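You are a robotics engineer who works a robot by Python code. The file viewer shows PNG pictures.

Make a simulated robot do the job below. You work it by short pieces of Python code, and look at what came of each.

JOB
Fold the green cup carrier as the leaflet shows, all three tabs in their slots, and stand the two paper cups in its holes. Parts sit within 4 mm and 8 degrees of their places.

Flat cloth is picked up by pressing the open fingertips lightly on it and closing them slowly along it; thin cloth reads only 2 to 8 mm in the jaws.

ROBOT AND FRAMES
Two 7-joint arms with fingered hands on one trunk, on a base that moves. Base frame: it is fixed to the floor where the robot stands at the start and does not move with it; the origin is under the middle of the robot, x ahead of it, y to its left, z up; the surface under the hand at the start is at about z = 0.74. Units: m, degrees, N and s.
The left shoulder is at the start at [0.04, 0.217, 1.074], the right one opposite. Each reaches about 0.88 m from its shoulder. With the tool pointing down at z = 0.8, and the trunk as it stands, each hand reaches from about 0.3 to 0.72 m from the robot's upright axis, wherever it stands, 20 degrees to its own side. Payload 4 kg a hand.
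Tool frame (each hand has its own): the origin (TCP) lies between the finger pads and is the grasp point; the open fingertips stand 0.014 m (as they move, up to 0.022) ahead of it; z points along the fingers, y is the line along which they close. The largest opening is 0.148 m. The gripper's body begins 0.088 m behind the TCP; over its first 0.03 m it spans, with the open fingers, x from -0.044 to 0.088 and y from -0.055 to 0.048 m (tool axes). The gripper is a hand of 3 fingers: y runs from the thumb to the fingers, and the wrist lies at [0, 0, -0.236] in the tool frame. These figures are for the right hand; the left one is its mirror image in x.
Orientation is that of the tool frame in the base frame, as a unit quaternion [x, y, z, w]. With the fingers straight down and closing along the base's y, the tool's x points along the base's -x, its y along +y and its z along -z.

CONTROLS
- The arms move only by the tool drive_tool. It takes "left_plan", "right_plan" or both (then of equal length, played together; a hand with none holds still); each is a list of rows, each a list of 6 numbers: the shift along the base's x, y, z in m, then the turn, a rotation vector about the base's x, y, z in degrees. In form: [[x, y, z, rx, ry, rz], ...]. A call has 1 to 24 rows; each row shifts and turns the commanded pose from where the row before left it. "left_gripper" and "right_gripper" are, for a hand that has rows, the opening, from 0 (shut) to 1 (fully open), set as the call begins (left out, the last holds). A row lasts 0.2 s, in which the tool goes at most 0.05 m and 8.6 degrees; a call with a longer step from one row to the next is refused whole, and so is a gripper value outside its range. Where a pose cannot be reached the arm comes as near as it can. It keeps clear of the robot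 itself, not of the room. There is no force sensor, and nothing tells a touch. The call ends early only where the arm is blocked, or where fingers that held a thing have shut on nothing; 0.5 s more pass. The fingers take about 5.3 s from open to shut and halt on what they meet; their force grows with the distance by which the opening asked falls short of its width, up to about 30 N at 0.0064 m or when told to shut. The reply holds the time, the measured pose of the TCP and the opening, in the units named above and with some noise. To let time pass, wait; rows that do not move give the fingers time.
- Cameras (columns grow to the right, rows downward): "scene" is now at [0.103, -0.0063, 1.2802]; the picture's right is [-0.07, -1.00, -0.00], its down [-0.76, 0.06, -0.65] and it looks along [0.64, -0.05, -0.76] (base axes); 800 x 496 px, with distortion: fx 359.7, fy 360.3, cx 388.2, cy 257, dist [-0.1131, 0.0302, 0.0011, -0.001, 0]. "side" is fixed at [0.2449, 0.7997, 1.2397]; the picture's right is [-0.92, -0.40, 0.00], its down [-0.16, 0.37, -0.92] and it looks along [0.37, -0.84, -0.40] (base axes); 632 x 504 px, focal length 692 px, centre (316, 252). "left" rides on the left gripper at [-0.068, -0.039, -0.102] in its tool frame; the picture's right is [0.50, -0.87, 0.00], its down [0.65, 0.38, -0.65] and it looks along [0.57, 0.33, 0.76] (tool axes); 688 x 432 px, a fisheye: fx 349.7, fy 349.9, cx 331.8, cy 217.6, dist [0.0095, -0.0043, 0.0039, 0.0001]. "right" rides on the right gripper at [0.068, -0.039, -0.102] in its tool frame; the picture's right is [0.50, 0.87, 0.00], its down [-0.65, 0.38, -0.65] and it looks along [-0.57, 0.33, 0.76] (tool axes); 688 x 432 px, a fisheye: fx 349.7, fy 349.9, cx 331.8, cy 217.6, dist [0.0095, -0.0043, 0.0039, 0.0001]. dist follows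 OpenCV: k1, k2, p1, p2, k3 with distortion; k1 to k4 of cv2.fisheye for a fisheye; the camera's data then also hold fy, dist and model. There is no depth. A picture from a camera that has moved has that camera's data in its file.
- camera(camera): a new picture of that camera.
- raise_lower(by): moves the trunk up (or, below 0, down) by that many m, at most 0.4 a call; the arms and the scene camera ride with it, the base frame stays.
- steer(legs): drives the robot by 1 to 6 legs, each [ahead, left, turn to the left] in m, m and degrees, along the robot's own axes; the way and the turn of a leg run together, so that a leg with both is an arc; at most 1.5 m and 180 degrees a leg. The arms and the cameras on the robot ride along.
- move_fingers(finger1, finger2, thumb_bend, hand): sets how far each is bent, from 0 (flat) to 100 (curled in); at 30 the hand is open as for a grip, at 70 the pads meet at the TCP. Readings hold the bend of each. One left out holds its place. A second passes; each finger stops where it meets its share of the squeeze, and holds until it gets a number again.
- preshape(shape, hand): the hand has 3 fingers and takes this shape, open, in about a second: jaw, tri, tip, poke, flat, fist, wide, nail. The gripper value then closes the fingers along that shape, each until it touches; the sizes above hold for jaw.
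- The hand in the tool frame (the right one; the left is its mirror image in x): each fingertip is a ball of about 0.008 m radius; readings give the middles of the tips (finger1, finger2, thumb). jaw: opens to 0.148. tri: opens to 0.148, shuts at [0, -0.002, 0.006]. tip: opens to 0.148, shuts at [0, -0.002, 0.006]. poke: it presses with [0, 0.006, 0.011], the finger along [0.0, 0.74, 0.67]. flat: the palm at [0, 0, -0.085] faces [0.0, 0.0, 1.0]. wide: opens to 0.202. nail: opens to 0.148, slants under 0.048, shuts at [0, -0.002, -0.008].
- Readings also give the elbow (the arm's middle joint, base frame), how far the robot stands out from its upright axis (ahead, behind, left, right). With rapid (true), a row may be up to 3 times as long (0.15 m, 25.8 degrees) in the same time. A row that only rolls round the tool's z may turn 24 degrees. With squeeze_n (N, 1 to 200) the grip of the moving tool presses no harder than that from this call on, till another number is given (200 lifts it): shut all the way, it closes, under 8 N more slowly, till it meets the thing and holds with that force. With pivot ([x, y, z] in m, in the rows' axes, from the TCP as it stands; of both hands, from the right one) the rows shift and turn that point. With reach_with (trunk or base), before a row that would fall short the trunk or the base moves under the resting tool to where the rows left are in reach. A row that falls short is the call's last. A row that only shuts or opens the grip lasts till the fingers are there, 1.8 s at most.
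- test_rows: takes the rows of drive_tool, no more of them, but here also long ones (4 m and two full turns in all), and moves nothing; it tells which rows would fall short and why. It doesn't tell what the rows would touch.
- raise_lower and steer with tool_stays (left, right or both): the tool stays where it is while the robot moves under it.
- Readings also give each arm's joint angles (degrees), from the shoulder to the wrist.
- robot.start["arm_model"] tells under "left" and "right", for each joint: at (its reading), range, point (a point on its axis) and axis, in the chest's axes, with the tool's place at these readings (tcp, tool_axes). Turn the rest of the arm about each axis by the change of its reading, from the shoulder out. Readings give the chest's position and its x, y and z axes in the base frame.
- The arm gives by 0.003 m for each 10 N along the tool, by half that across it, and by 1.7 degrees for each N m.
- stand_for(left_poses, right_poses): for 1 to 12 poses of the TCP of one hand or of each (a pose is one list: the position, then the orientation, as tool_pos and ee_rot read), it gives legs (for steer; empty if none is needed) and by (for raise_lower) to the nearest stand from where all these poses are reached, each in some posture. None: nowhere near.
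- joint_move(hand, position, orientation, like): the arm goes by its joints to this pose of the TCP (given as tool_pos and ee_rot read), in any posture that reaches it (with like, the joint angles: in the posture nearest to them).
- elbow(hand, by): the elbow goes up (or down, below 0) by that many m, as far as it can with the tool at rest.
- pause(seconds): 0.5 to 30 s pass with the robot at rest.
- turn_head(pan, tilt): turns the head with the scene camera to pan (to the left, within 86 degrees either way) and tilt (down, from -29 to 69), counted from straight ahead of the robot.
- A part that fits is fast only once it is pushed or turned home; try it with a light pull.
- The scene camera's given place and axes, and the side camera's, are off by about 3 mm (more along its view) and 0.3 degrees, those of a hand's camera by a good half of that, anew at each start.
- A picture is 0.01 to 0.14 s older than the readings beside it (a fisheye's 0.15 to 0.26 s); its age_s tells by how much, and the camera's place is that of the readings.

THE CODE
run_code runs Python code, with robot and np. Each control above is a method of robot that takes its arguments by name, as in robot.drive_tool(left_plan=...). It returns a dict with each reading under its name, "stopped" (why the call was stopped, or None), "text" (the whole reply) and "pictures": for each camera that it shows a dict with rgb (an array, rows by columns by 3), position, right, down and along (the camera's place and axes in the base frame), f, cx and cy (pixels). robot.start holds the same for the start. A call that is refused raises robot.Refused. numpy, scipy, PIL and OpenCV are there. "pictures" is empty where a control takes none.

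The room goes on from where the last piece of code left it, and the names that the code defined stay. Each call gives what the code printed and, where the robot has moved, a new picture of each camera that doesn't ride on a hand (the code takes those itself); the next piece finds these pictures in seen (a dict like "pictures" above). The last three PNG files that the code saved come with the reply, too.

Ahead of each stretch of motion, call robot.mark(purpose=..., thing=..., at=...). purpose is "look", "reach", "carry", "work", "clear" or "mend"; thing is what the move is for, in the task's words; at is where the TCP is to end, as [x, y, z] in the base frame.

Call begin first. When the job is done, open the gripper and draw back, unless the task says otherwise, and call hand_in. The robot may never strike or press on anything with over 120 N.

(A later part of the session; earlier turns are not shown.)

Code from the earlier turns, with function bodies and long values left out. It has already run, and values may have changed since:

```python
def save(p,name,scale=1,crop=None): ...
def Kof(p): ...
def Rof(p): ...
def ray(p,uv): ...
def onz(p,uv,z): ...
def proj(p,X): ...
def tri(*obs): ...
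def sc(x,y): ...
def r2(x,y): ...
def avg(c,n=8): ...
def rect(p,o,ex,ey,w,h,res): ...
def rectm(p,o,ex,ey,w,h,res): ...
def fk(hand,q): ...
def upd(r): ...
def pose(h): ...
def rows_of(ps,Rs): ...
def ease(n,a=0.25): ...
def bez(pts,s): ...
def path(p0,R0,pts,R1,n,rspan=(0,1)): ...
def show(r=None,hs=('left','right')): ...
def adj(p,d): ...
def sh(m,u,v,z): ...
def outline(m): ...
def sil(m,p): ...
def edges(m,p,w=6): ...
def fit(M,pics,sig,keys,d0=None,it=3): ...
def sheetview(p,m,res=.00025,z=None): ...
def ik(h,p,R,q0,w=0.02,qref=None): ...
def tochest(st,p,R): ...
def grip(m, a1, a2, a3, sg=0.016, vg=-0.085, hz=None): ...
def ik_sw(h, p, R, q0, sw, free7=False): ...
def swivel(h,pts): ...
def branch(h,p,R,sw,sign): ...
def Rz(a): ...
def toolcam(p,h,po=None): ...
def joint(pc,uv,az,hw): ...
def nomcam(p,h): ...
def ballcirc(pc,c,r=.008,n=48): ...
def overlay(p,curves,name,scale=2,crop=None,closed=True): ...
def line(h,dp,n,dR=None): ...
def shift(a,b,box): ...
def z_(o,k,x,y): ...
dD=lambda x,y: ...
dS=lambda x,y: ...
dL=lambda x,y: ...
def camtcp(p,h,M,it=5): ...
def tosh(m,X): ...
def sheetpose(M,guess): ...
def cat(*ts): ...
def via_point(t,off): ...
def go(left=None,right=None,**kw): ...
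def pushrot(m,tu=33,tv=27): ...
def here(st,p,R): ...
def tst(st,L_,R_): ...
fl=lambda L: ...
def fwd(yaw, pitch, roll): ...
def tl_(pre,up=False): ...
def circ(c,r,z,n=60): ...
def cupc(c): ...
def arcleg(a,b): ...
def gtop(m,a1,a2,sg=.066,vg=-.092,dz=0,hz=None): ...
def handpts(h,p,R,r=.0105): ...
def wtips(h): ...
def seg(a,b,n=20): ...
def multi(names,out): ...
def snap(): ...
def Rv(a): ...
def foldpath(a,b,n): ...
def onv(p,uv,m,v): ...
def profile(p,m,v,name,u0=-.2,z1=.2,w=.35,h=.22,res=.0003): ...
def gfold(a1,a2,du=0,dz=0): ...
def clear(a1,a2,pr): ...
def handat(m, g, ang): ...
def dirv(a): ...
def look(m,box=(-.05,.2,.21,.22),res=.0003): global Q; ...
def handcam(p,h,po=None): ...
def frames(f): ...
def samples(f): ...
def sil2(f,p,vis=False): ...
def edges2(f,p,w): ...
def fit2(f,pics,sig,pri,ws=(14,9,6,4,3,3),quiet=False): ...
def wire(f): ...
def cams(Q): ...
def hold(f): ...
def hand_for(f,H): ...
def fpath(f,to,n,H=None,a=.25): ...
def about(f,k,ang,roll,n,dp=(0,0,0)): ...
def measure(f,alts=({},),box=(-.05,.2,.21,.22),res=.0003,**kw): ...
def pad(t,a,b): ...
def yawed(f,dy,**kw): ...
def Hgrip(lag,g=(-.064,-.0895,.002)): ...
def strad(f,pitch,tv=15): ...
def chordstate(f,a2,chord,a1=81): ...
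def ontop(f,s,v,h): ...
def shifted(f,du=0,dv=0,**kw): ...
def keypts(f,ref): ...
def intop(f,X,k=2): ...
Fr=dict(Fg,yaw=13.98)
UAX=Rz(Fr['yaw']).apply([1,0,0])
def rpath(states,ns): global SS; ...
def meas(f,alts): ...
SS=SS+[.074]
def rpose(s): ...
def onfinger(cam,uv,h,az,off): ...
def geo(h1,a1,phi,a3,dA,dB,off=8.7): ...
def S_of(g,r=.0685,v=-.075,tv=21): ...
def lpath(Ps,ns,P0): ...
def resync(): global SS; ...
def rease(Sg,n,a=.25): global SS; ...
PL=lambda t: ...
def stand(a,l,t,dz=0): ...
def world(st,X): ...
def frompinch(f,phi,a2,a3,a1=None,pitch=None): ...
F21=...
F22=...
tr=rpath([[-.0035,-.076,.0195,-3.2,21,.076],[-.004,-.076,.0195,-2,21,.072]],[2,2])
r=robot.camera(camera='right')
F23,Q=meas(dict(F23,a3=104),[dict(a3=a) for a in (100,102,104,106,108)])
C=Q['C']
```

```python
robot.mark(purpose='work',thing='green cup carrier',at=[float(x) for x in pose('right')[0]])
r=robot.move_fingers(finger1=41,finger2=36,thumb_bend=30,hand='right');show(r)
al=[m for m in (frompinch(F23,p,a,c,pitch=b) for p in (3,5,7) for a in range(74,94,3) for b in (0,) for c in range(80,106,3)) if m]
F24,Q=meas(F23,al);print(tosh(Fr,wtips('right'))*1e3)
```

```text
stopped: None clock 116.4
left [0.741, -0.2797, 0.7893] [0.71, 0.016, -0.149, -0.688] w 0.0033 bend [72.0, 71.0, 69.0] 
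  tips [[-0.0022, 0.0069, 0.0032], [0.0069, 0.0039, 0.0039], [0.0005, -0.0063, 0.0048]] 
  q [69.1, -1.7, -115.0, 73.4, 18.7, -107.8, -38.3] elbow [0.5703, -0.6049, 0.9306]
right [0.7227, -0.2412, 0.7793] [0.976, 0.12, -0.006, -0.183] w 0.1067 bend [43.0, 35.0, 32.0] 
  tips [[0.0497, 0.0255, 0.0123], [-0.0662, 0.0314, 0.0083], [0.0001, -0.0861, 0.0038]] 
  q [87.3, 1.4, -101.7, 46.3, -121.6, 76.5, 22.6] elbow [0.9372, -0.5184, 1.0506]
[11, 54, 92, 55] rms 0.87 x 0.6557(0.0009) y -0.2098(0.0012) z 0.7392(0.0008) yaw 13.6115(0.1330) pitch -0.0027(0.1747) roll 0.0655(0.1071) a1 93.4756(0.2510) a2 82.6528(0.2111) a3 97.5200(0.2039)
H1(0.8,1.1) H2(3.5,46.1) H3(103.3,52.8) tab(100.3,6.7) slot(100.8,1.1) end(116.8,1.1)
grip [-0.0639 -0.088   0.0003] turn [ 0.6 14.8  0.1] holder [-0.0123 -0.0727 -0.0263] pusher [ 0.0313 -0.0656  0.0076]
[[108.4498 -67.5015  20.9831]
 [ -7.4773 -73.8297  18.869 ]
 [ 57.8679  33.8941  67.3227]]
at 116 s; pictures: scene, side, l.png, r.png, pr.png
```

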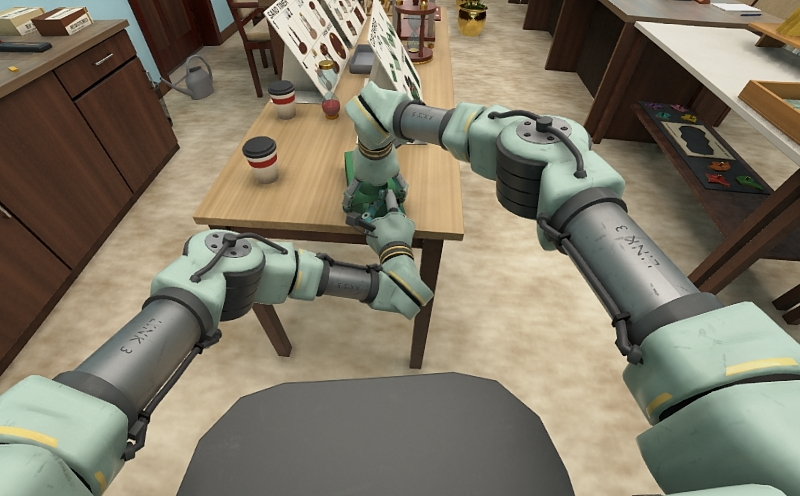

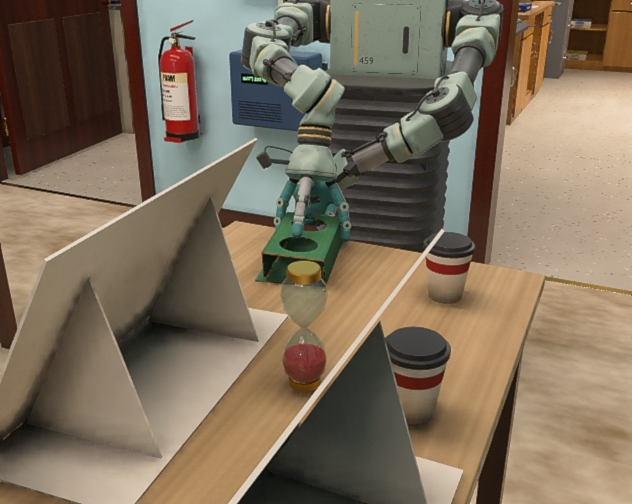

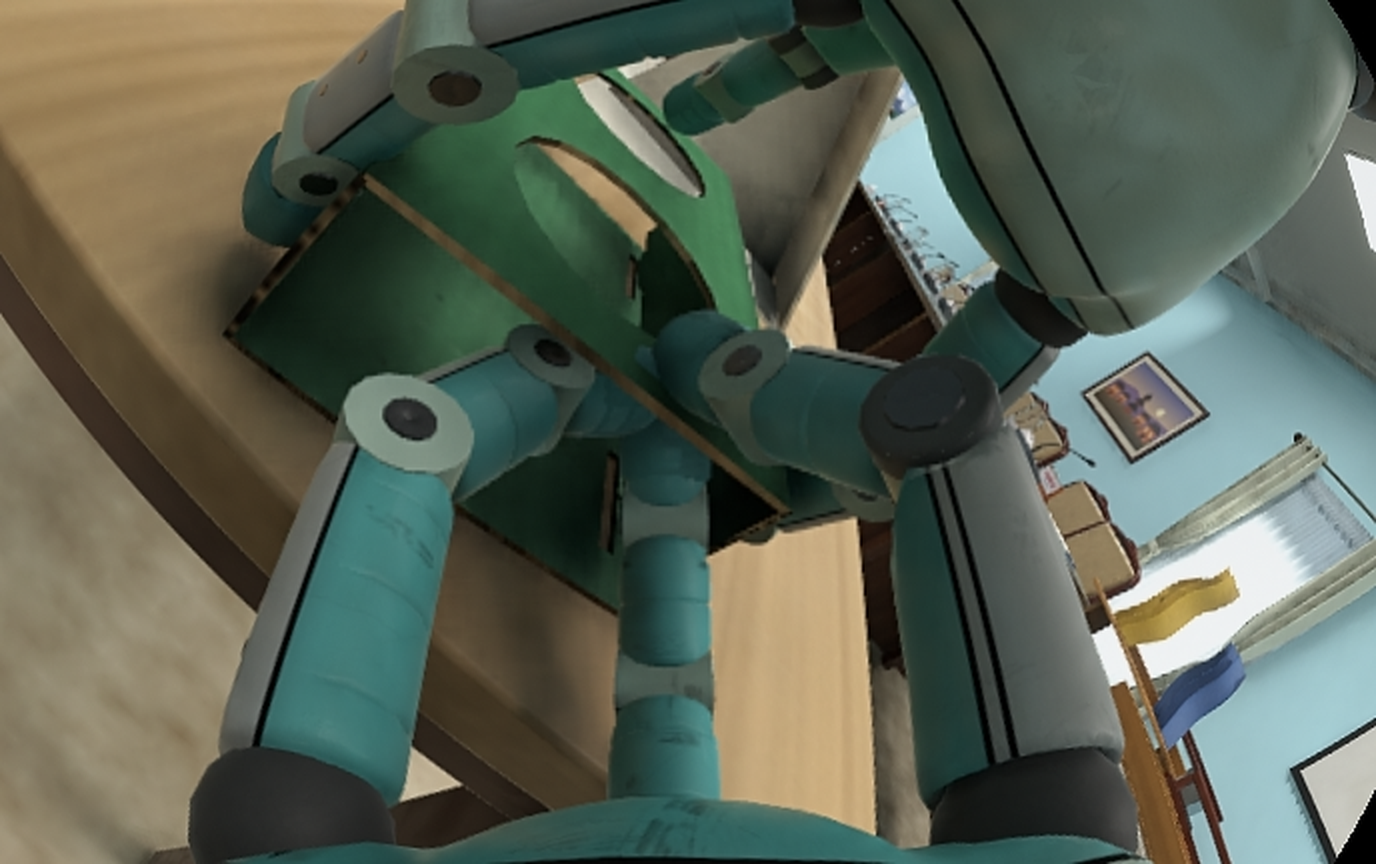

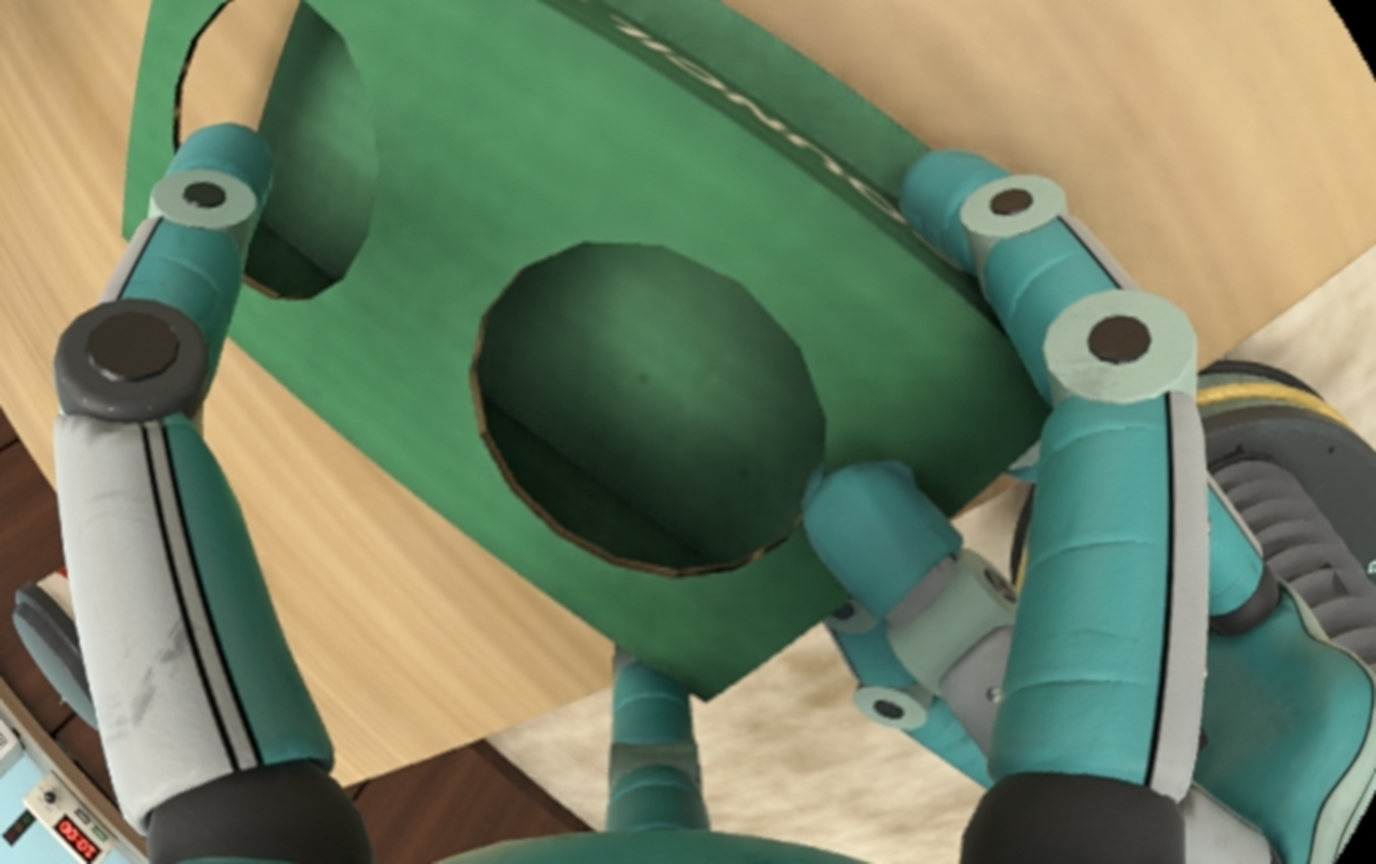

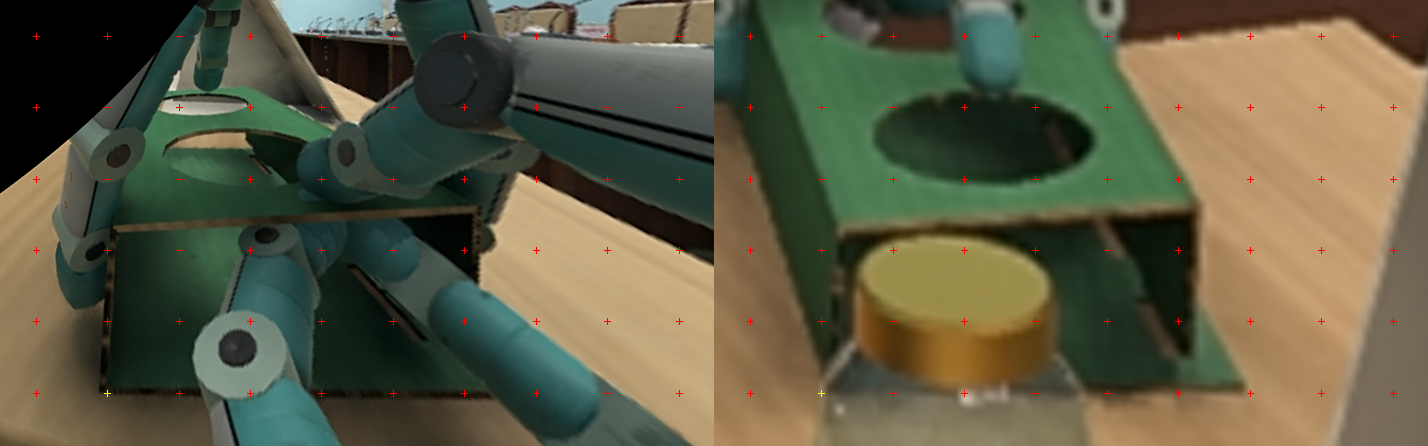

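```python
def detail(f):
    F=frames(f);cv=[];o,Rm=F[0]
    for v in (-.062,0,.062):
        c=np.array([[.097,v-.018],[.103,v-.018],[.103,v+.018],[.097,v+.018],[.097,v-.018]]);cv.append(o+np.c_[c,np.full(5,.0012)]@Rm.T)
    o,Rm=F[3];c=[[0,-.095],[-.0438,-.095]]
    for v in (-.062,0,.062): c+=[[-.0438,v-.016],[-.0462,v-.016],[-.0462,v+.016],[-.0438,v+.016]]
    c+=[[-.0438,.095],[0,.095]]+[[0,v] for v in np.linspace(.095,-.095,12)];c=np.array(c);cv.append(o+np.c_[c,np.full(len(c),-.0012)]@Rm.T)
    return cv
def zoom(f,Q):
    C=Q['C'];s=dict(C[1],rgb=avg('side',16)['rgb']);g=lambda p,k=.65:dict(p,rgb=255*(np.asarray(p['rgb'])/255)**k)
    c=proj(s,sh(f,.1,.085,.02))[0].astype(int);cr=(c[0]-26,c[1]-26,c[0]+22,c[1]+22)
    overlay(g(s),[],'a.png',14,cr);overlay(g(s),[proj(s,c) for c in detail(f)],'b.png',14,cr,closed=False);multi(['a.png','b.png'],'d.png')
    overlay(g(C[3],.8),[],'a.png',4,(280,0,480,140));overlay(g(C[3],.8),[proj(C[3],c) for c in detail(f)+wire(f)[:1]],'b.png',4,(280,0,480,140),closed=False);multi(['a.png','b.png'],'r.png')
    overlay(g(C[2],.55),[],'a.png',4,(270,90,420,330));overlay(g(C[2],.55),[proj(C[2],c) for c in detail(f)],'b.png',4,(270,90,420,330),closed=False);multi(['a.png','b.png'],'l.png')
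zoom(F24,Q)
```

```text
at 116 s; pictures: d.png, r.png, l.png
```

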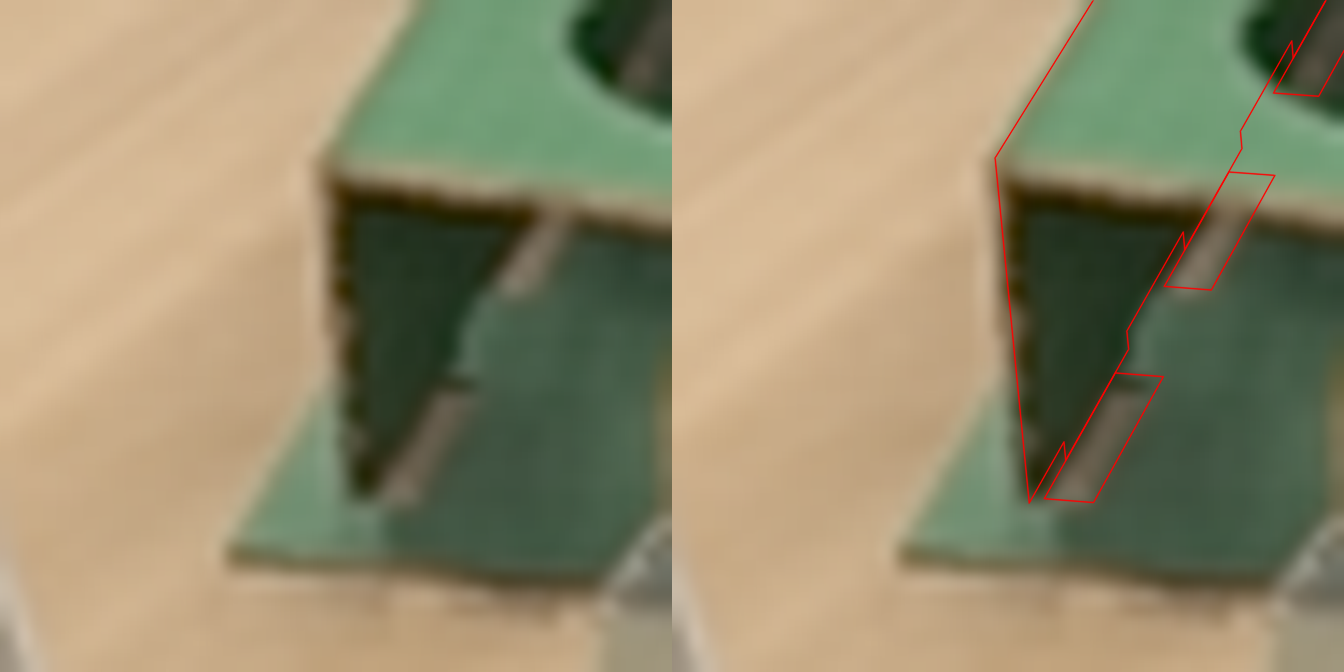

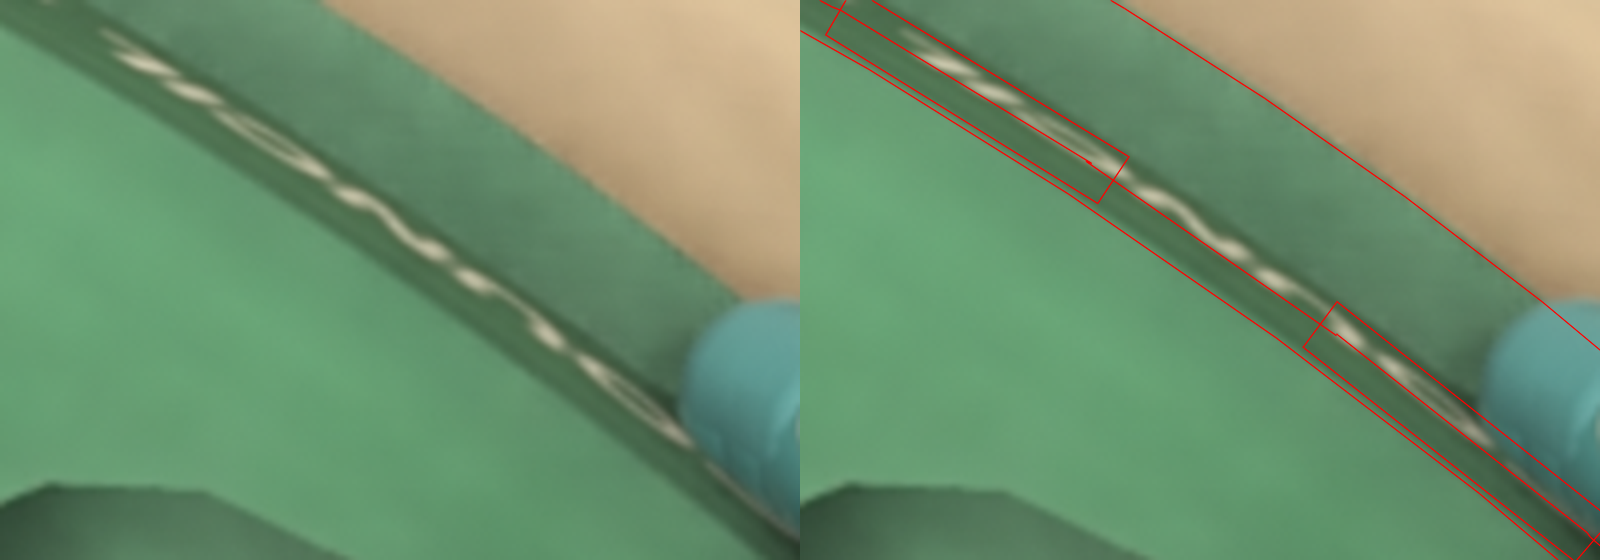

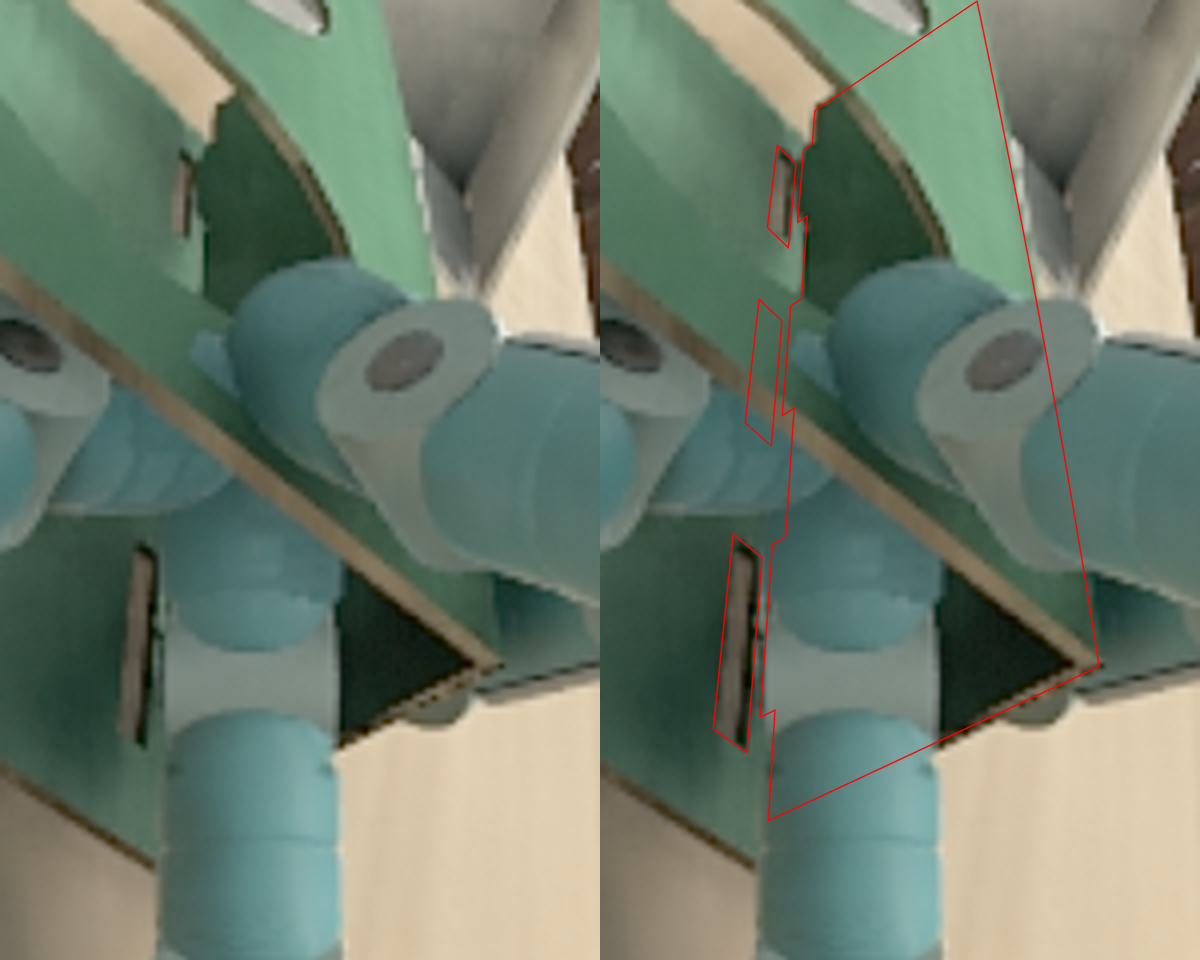

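```python
r=robot.move_fingers(finger2=37.2,hand='right');show(r)
al=[m for m in (frompinch(F24,p,a,c,pitch=b) for p in (3,4,5) for a in range(80,94,2) for b in (0,) for c in range(90,104,2)) if m]
F25,Q=meas(F24,al);print(tosh(Fr,wtips('right'))*1e3);zoom(F25,Q)
```

```text
stopped: None clock 117.4
left [0.7421, -0.2793, 0.79] [0.709, 0.018, -0.15, -0.689] w 0.0039 bend [72.0, 71.0, 69.0] 
  tips [[-0.0022, 0.0069, 0.0032], [0.0069, 0.0039, 0.0039], [0.0005, -0.0063, 0.0048]] 
  q [69.0, -1.6, -114.9, 73.6, 18.7, -108.3, -38.2] elbow [0.571, -0.6019, 0.9305]
right [0.7231, -0.2387, 0.7786] [0.976, 0.121, -0.006, -0.183] w 0.1062 bend [38.0, 30.0, 30.0] 
  tips [[0.0579, 0.0314, 0.0073], [-0.0669, 0.0501, -0.0005], [0.0004, -0.0747, 0.0089]] 
  q [87.2, 1.4, -101.7, 46.0, -121.6, 76.3, 22.4] elbow [0.9378, -0.5169, 1.0505]
[14, 57, 80, 62] rms 0.86 x 0.6526(0.0009) y -0.2144(0.0011) z 0.7396(0.0008) yaw 16.4371(0.1284) pitch 0.1803(0.1750) roll -0.0479(0.1053) a1 93.1493(0.2648) a2 82.6212(0.2165) a3 91.9662(0.2142)
H1(-3.4,1.5) H2(-0.8,46.4) H3(98.9,53.5) tab(100.6,7.3) slot(96.5,1.2) end(112.5,1.1)
grip [-0.065  -0.0877  0.0004] turn [ 0.1 14.9  2.7] holder [-0.0121 -0.0872 -0.026 ] pusher [ 0.0309 -0.0727  0.0145]
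[[117.5751 -72.4033  23.1199]
 [ -7.2445 -92.2394  19.633 ]
 [ 59.2492  27.4098  57.782 ]]
at 118 s; pictures: scene, side, d.png, r.png, l.png
```

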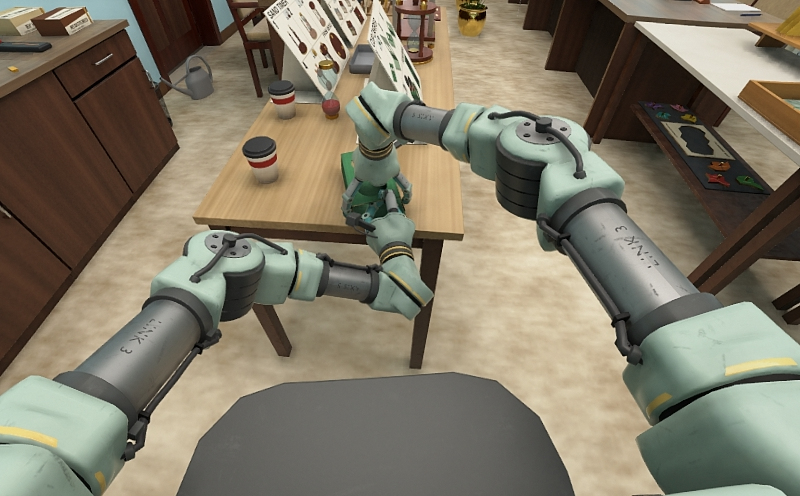

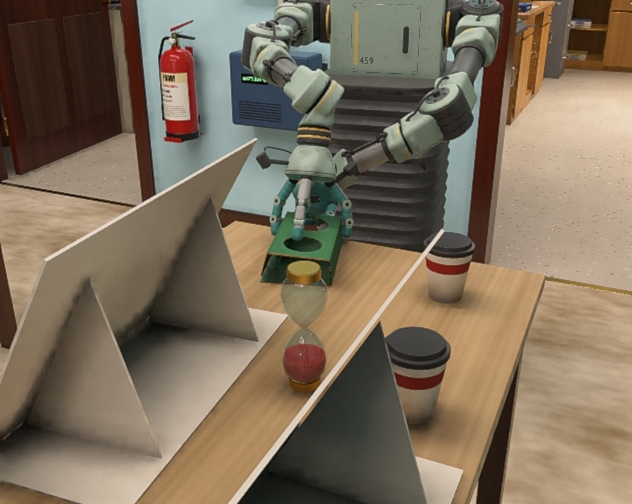

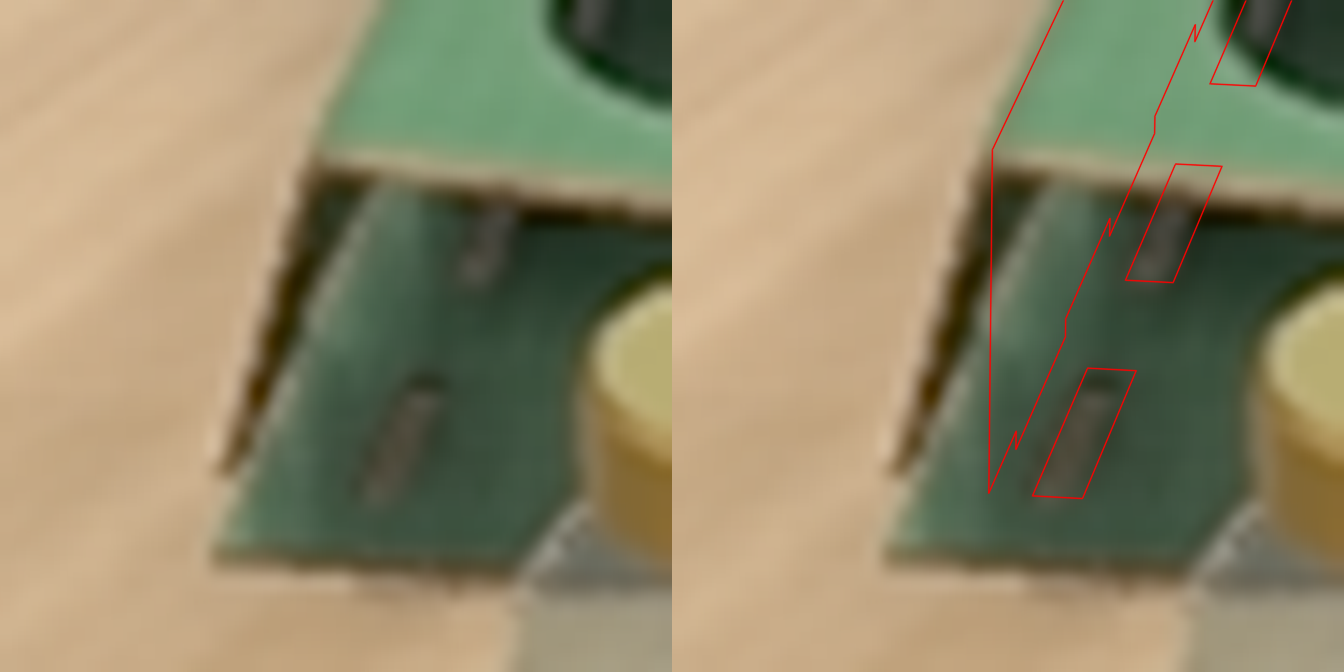

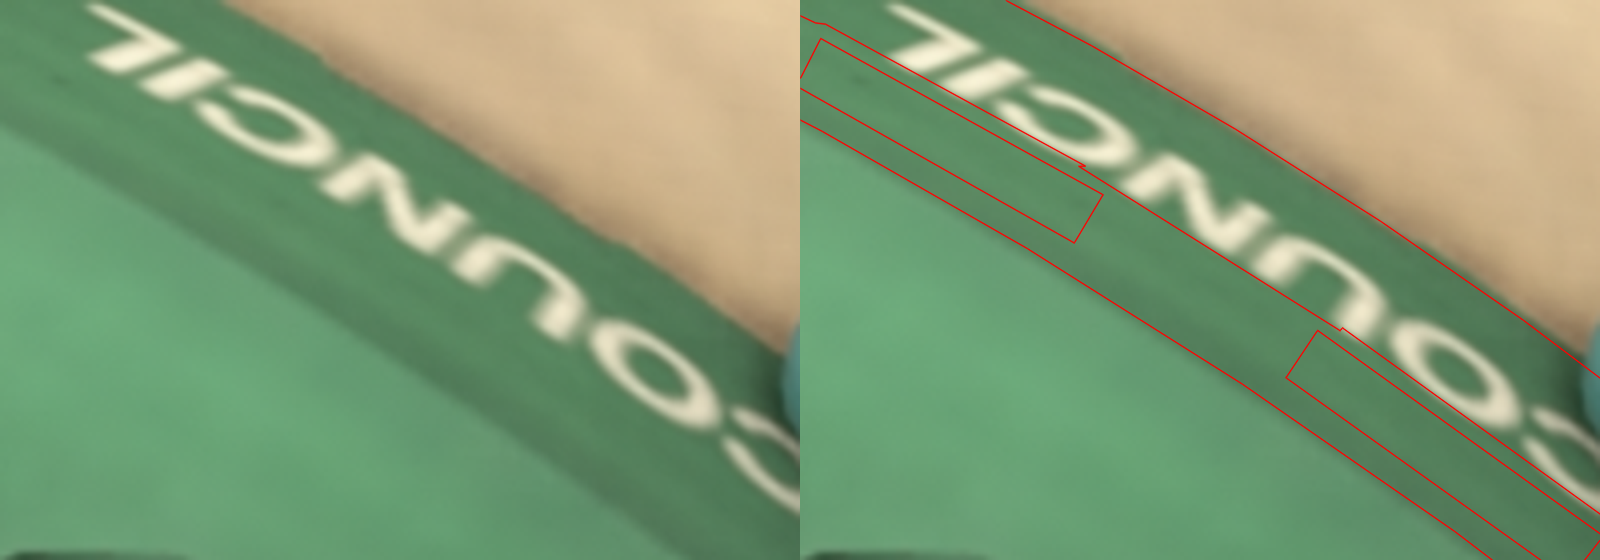

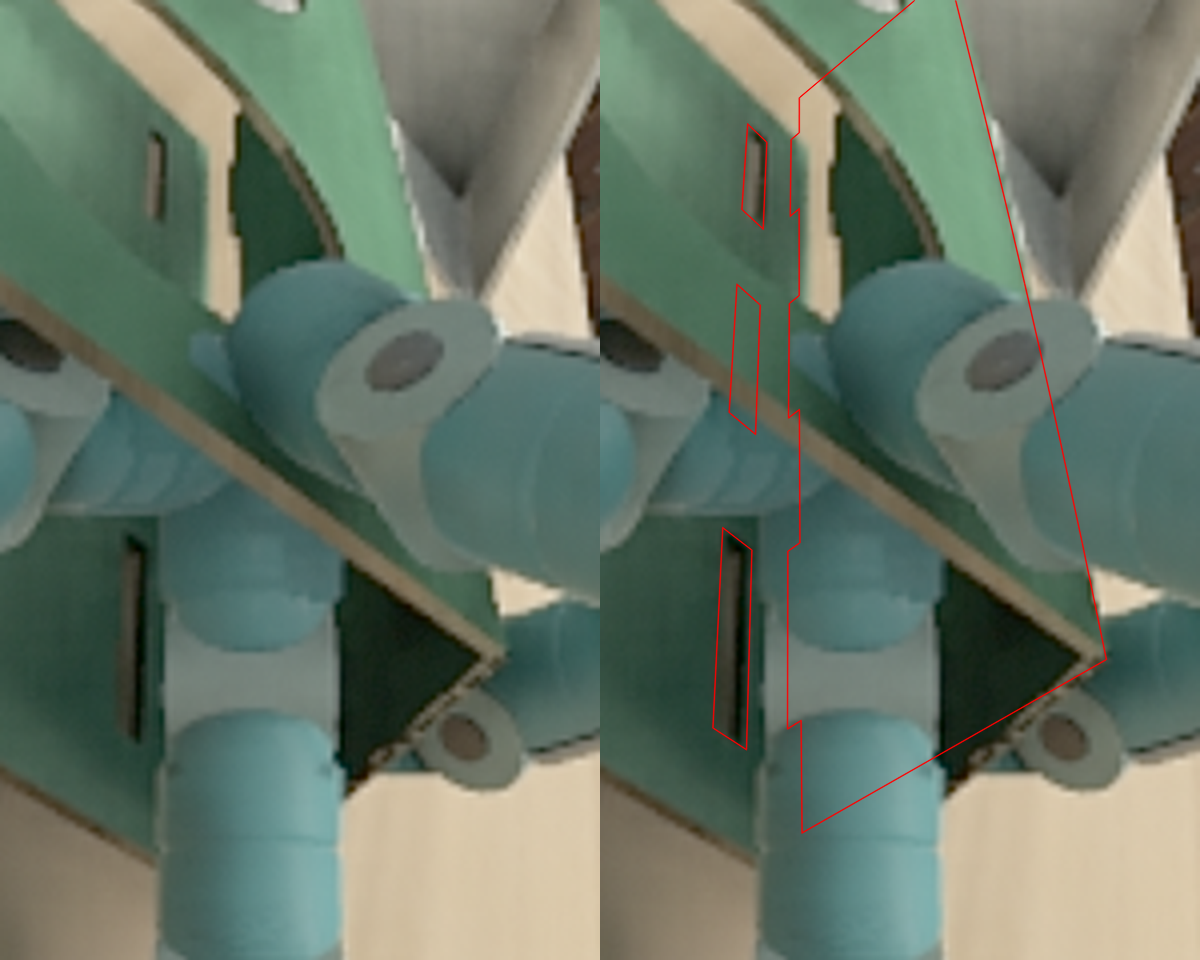

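```python
r=robot.pause(seconds=.5);show(r);print(r['text'][:200])
al=[m for m in (frompinch(F25,p,a,c,pitch=b) for p in (3,4,5) for a in range(74,94,3) for b in (0,) for c in range(66,104,3)) if m]
F26,Q=meas(F25,al);print(tosh(Fr,wtips('right'))*1e3);C=Q['C']
overlay(C[3],[proj(C[3],c) for c in wire(F26)]+[ballcirc(C[3],c) for c in wtips('right')],'r.png',2,closed=False)
overlay(C[2],[proj(C[2],c) for c in wire(F26)]+[ballcirc(C[2],c) for c in wtips('right')],'l.png',2,closed=False)
overlay(C[1],[proj(C[1],c) for c in wire(F26)]+[ballcirc(C[1],c) for c in wtips('right')],'d.png',8,(230,170,380,300),closed=False)
```

```text
stopped: None clock 118.0
left [0.7422, -0.2792, 0.7901] [0.709, 0.018, -0.15, -0.689] w 0.0039 bend [72.0, 71.0, 69.0] 
  tips [[-0.0022, 0.0069, 0.0032], [0.0069, 0.0039, 0.0039], [0.0005, -0.0063, 0.0048]] 
  q [69.0, -1.6, -114.9, 73.6, 18.7, -108.2, -38.2] elbow [0.571, -0.6019, 0.9305]
right [0.7232, -0.2385, 0.7788] [0.975, 0.121, -0.005, -0.185] w 0.1061 bend [39.0, 30.0, 30.0] 
  tips [[0.0579, 0.0314, 0.0073], [-0.0669, 0.0501, -0.0005], [0.0004, -0.0747, 0.0089]] 
  q [87.2, 1.4, -101.8, 46.0, -121.7, 76.3, 22.4] elbow [0.9378, -0.5169, 1.0505]
clock: 118.0
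left_tool_pos: [0.7422, -0.2792, 0.7901]
left_ee_rot: [0.709, 0.018, -0.15, -0.689]
left_gripper_width: 0.0039
left_shape: jaw
left_bend: [72.0, 71.0, 69.0]
left_fingertips: [[-0.0022, 0.
[13, 59, 80, 62] rms 0.83 x 0.6530(0.0009) y -0.2137(0.0011) z 0.7395(0.0008) yaw 16.3036(0.1279) pitch 0.0590(0.1741) roll -0.0107(0.1039) a1 93.0065(0.2437) a2 82.7273(0.1983) a3 92.5001(0.2048)
H1(-2.7,1.4) H2(-0.3,46.4) H3(99.3,53.7) tab(100.7,7.5) slot(97.2,1.3) end(113.2,1.3)
grip [-0.0649 -0.0879  0.0004] turn [ 0.2 15.   2.6] holder [-0.0122 -0.0874 -0.0261] pusher [ 0.0308 -0.0727  0.0146]
[[117.757  -72.1769  23.3579]
 [ -7.0564 -91.9798  19.4788]
 [ 59.3587  27.5047  58.2755]]
at 118 s; pictures: scene, side, r.png, l.png, d.png
```

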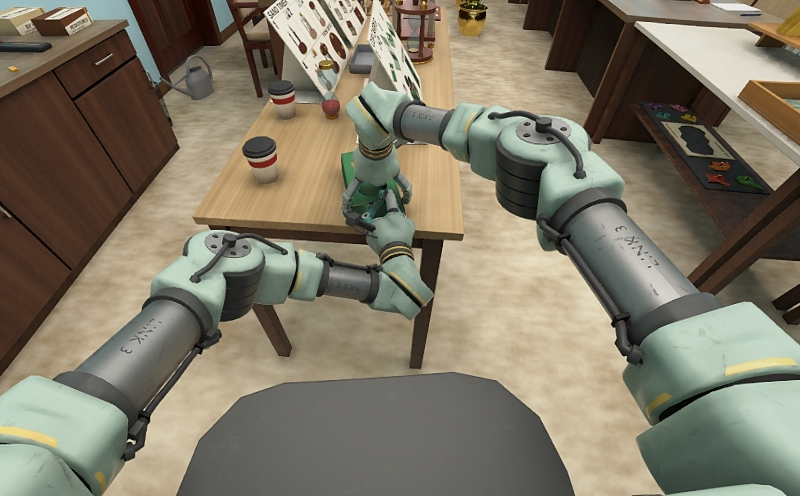

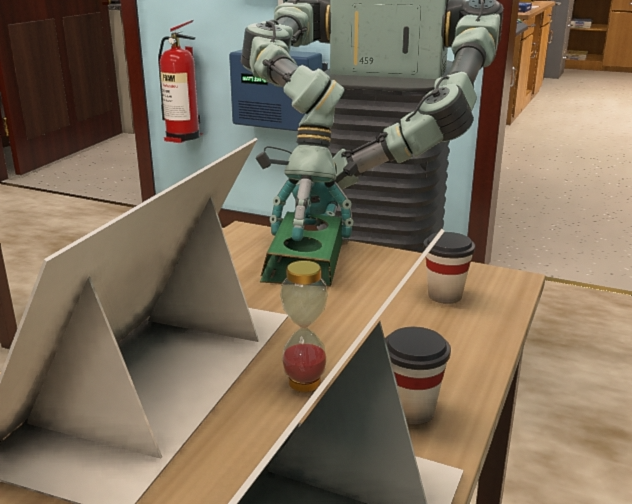

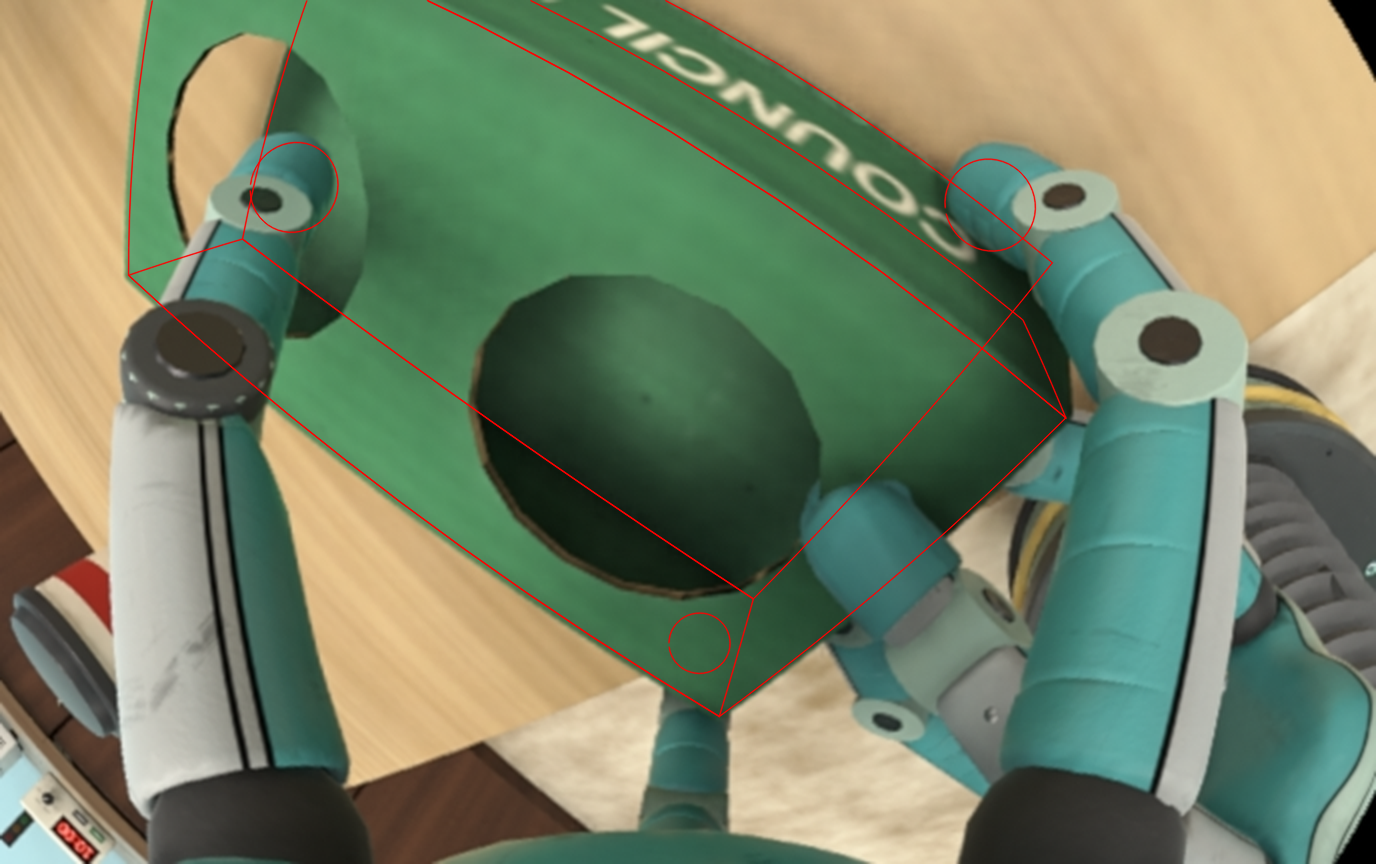

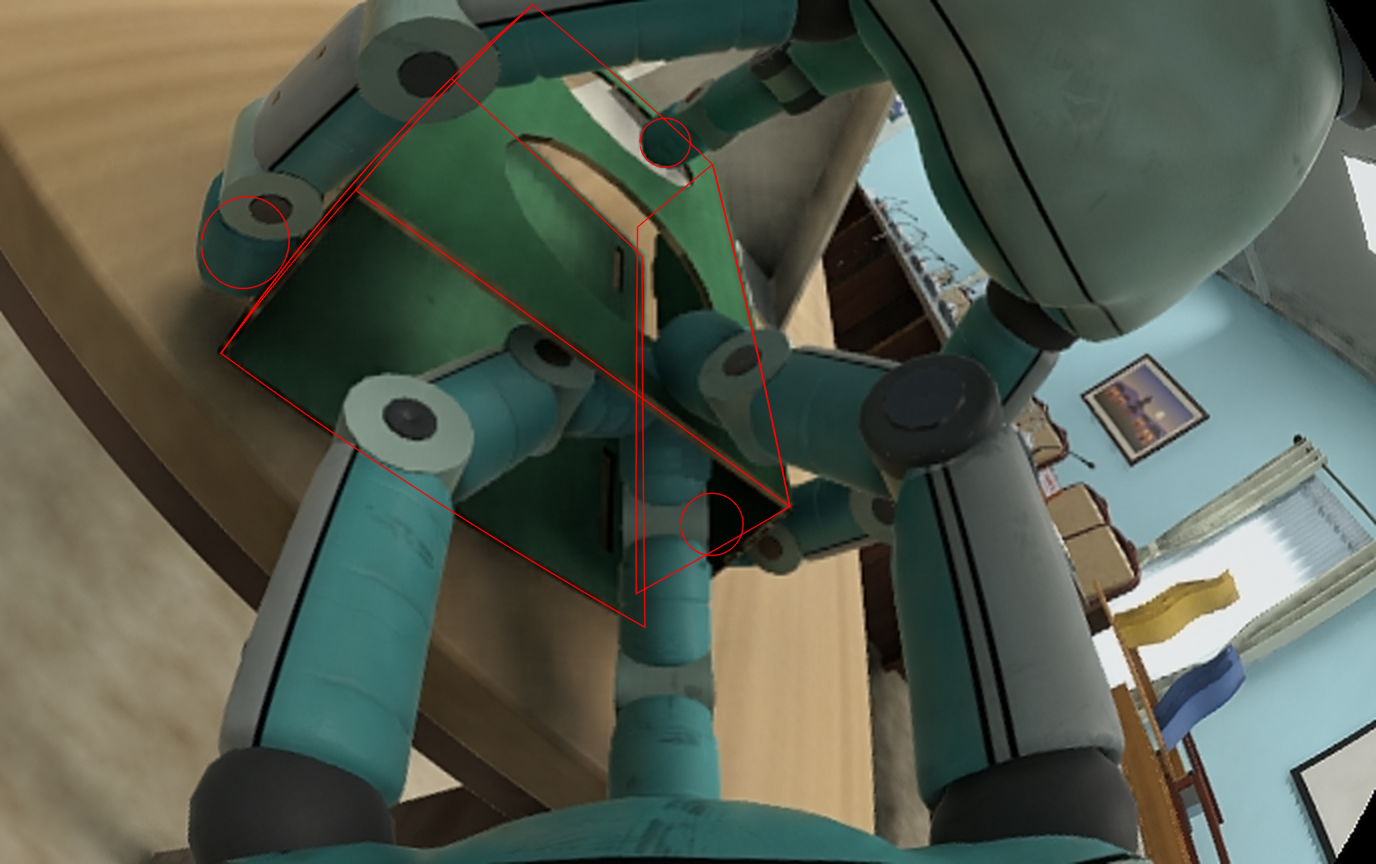

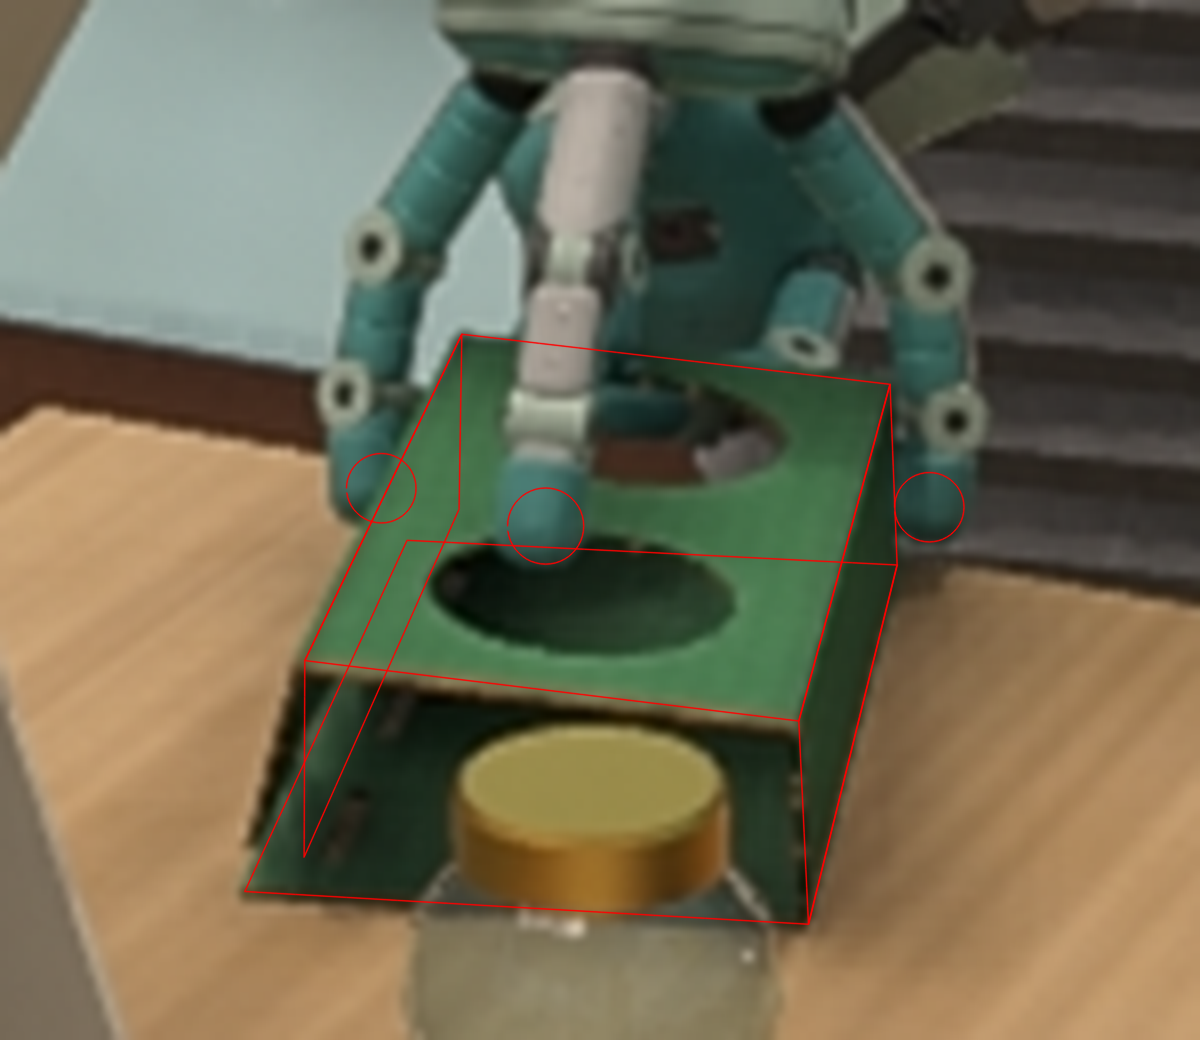

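```python
tr=line('right',-UAX*.003+[0,0,-.001],4)
robot.mark(purpose='mend',thing='green cup carrier',at=[float(x) for x in tr[0][-1]])
r=go(right=tr,right_gripper=2*(.069-.008)/.148)
al=[m for m in (frompinch(dict(F26,yaw=y),4,a,c,pitch=0) for y in (13,14.5,16) for a in range(76,100,3) for c in range(80,116,4)) if m]
F27,Q=meas(F26,al);print(tosh(Fr,wtips('right'))*1e3)
def ov(f,Q):
    C=Q['C']
    for i,n,s,c in ((3,'r.png',2,None),(2,'l.png',2,None),(1,'d.png',8,(230,170,380,300))):
        overlay(C[i],[proj(C[i],c_) for c_ in wire(f)]+[ballcirc(C[i],c_) for c_ in wtips('right')],n,s,c,closed=False)
ov(F27,Q)
```

```text
stopped: None clock 120.1
right [0.7215, -0.2387, 0.7777] [0.975, 0.122, -0.007, -0.184] w 0.1222 bend [36.0, 36.0, 37.0] 
  tips [[0.0622, 0.0361, 0.0051], [-0.0602, 0.0356, 0.005], [-0.0001, -0.069, 0.0053]] 
  q [87.1, 0.9, -101.7, 45.4, -121.5, 76.3, 22.2] elbow [0.9363, -0.5185, 1.0472]
  err right [-0.9  3.3  0.6] [ 0.1   0.24 -0.04]
[13, 69, 86, 67] rms 1.01 x 0.6644(0.0009) y -0.2066(0.0011) z 0.7397(0.0008) yaw 13.1300(0.1280) pitch -0.0284(0.1721) roll 0.1742(0.1064) a1 83.3492(0.2355) a2 91.7316(0.1930) a3 91.0963(0.2033)
H1(10.0,1.6) H2(4.8,46.3) H3(104.4,55.0) tab(107.5,8.9) slot(110.0,1.7) end(126.0,1.7)
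grip [-0.0644 -0.088   0.0006] turn [ 0.5 15.9 -0.5] holder [-0.008  -0.0764 -0.0265] pusher [ 0.0332 -0.0751  0.0149]
[[120.3522 -77.0088  22.5687]
 [ -1.9961 -76.4716  19.0155]
 [ 56.9884  21.1357  58.3461]]
at 120 s; pictures: scene, side, r.png, l.png, d.png
```

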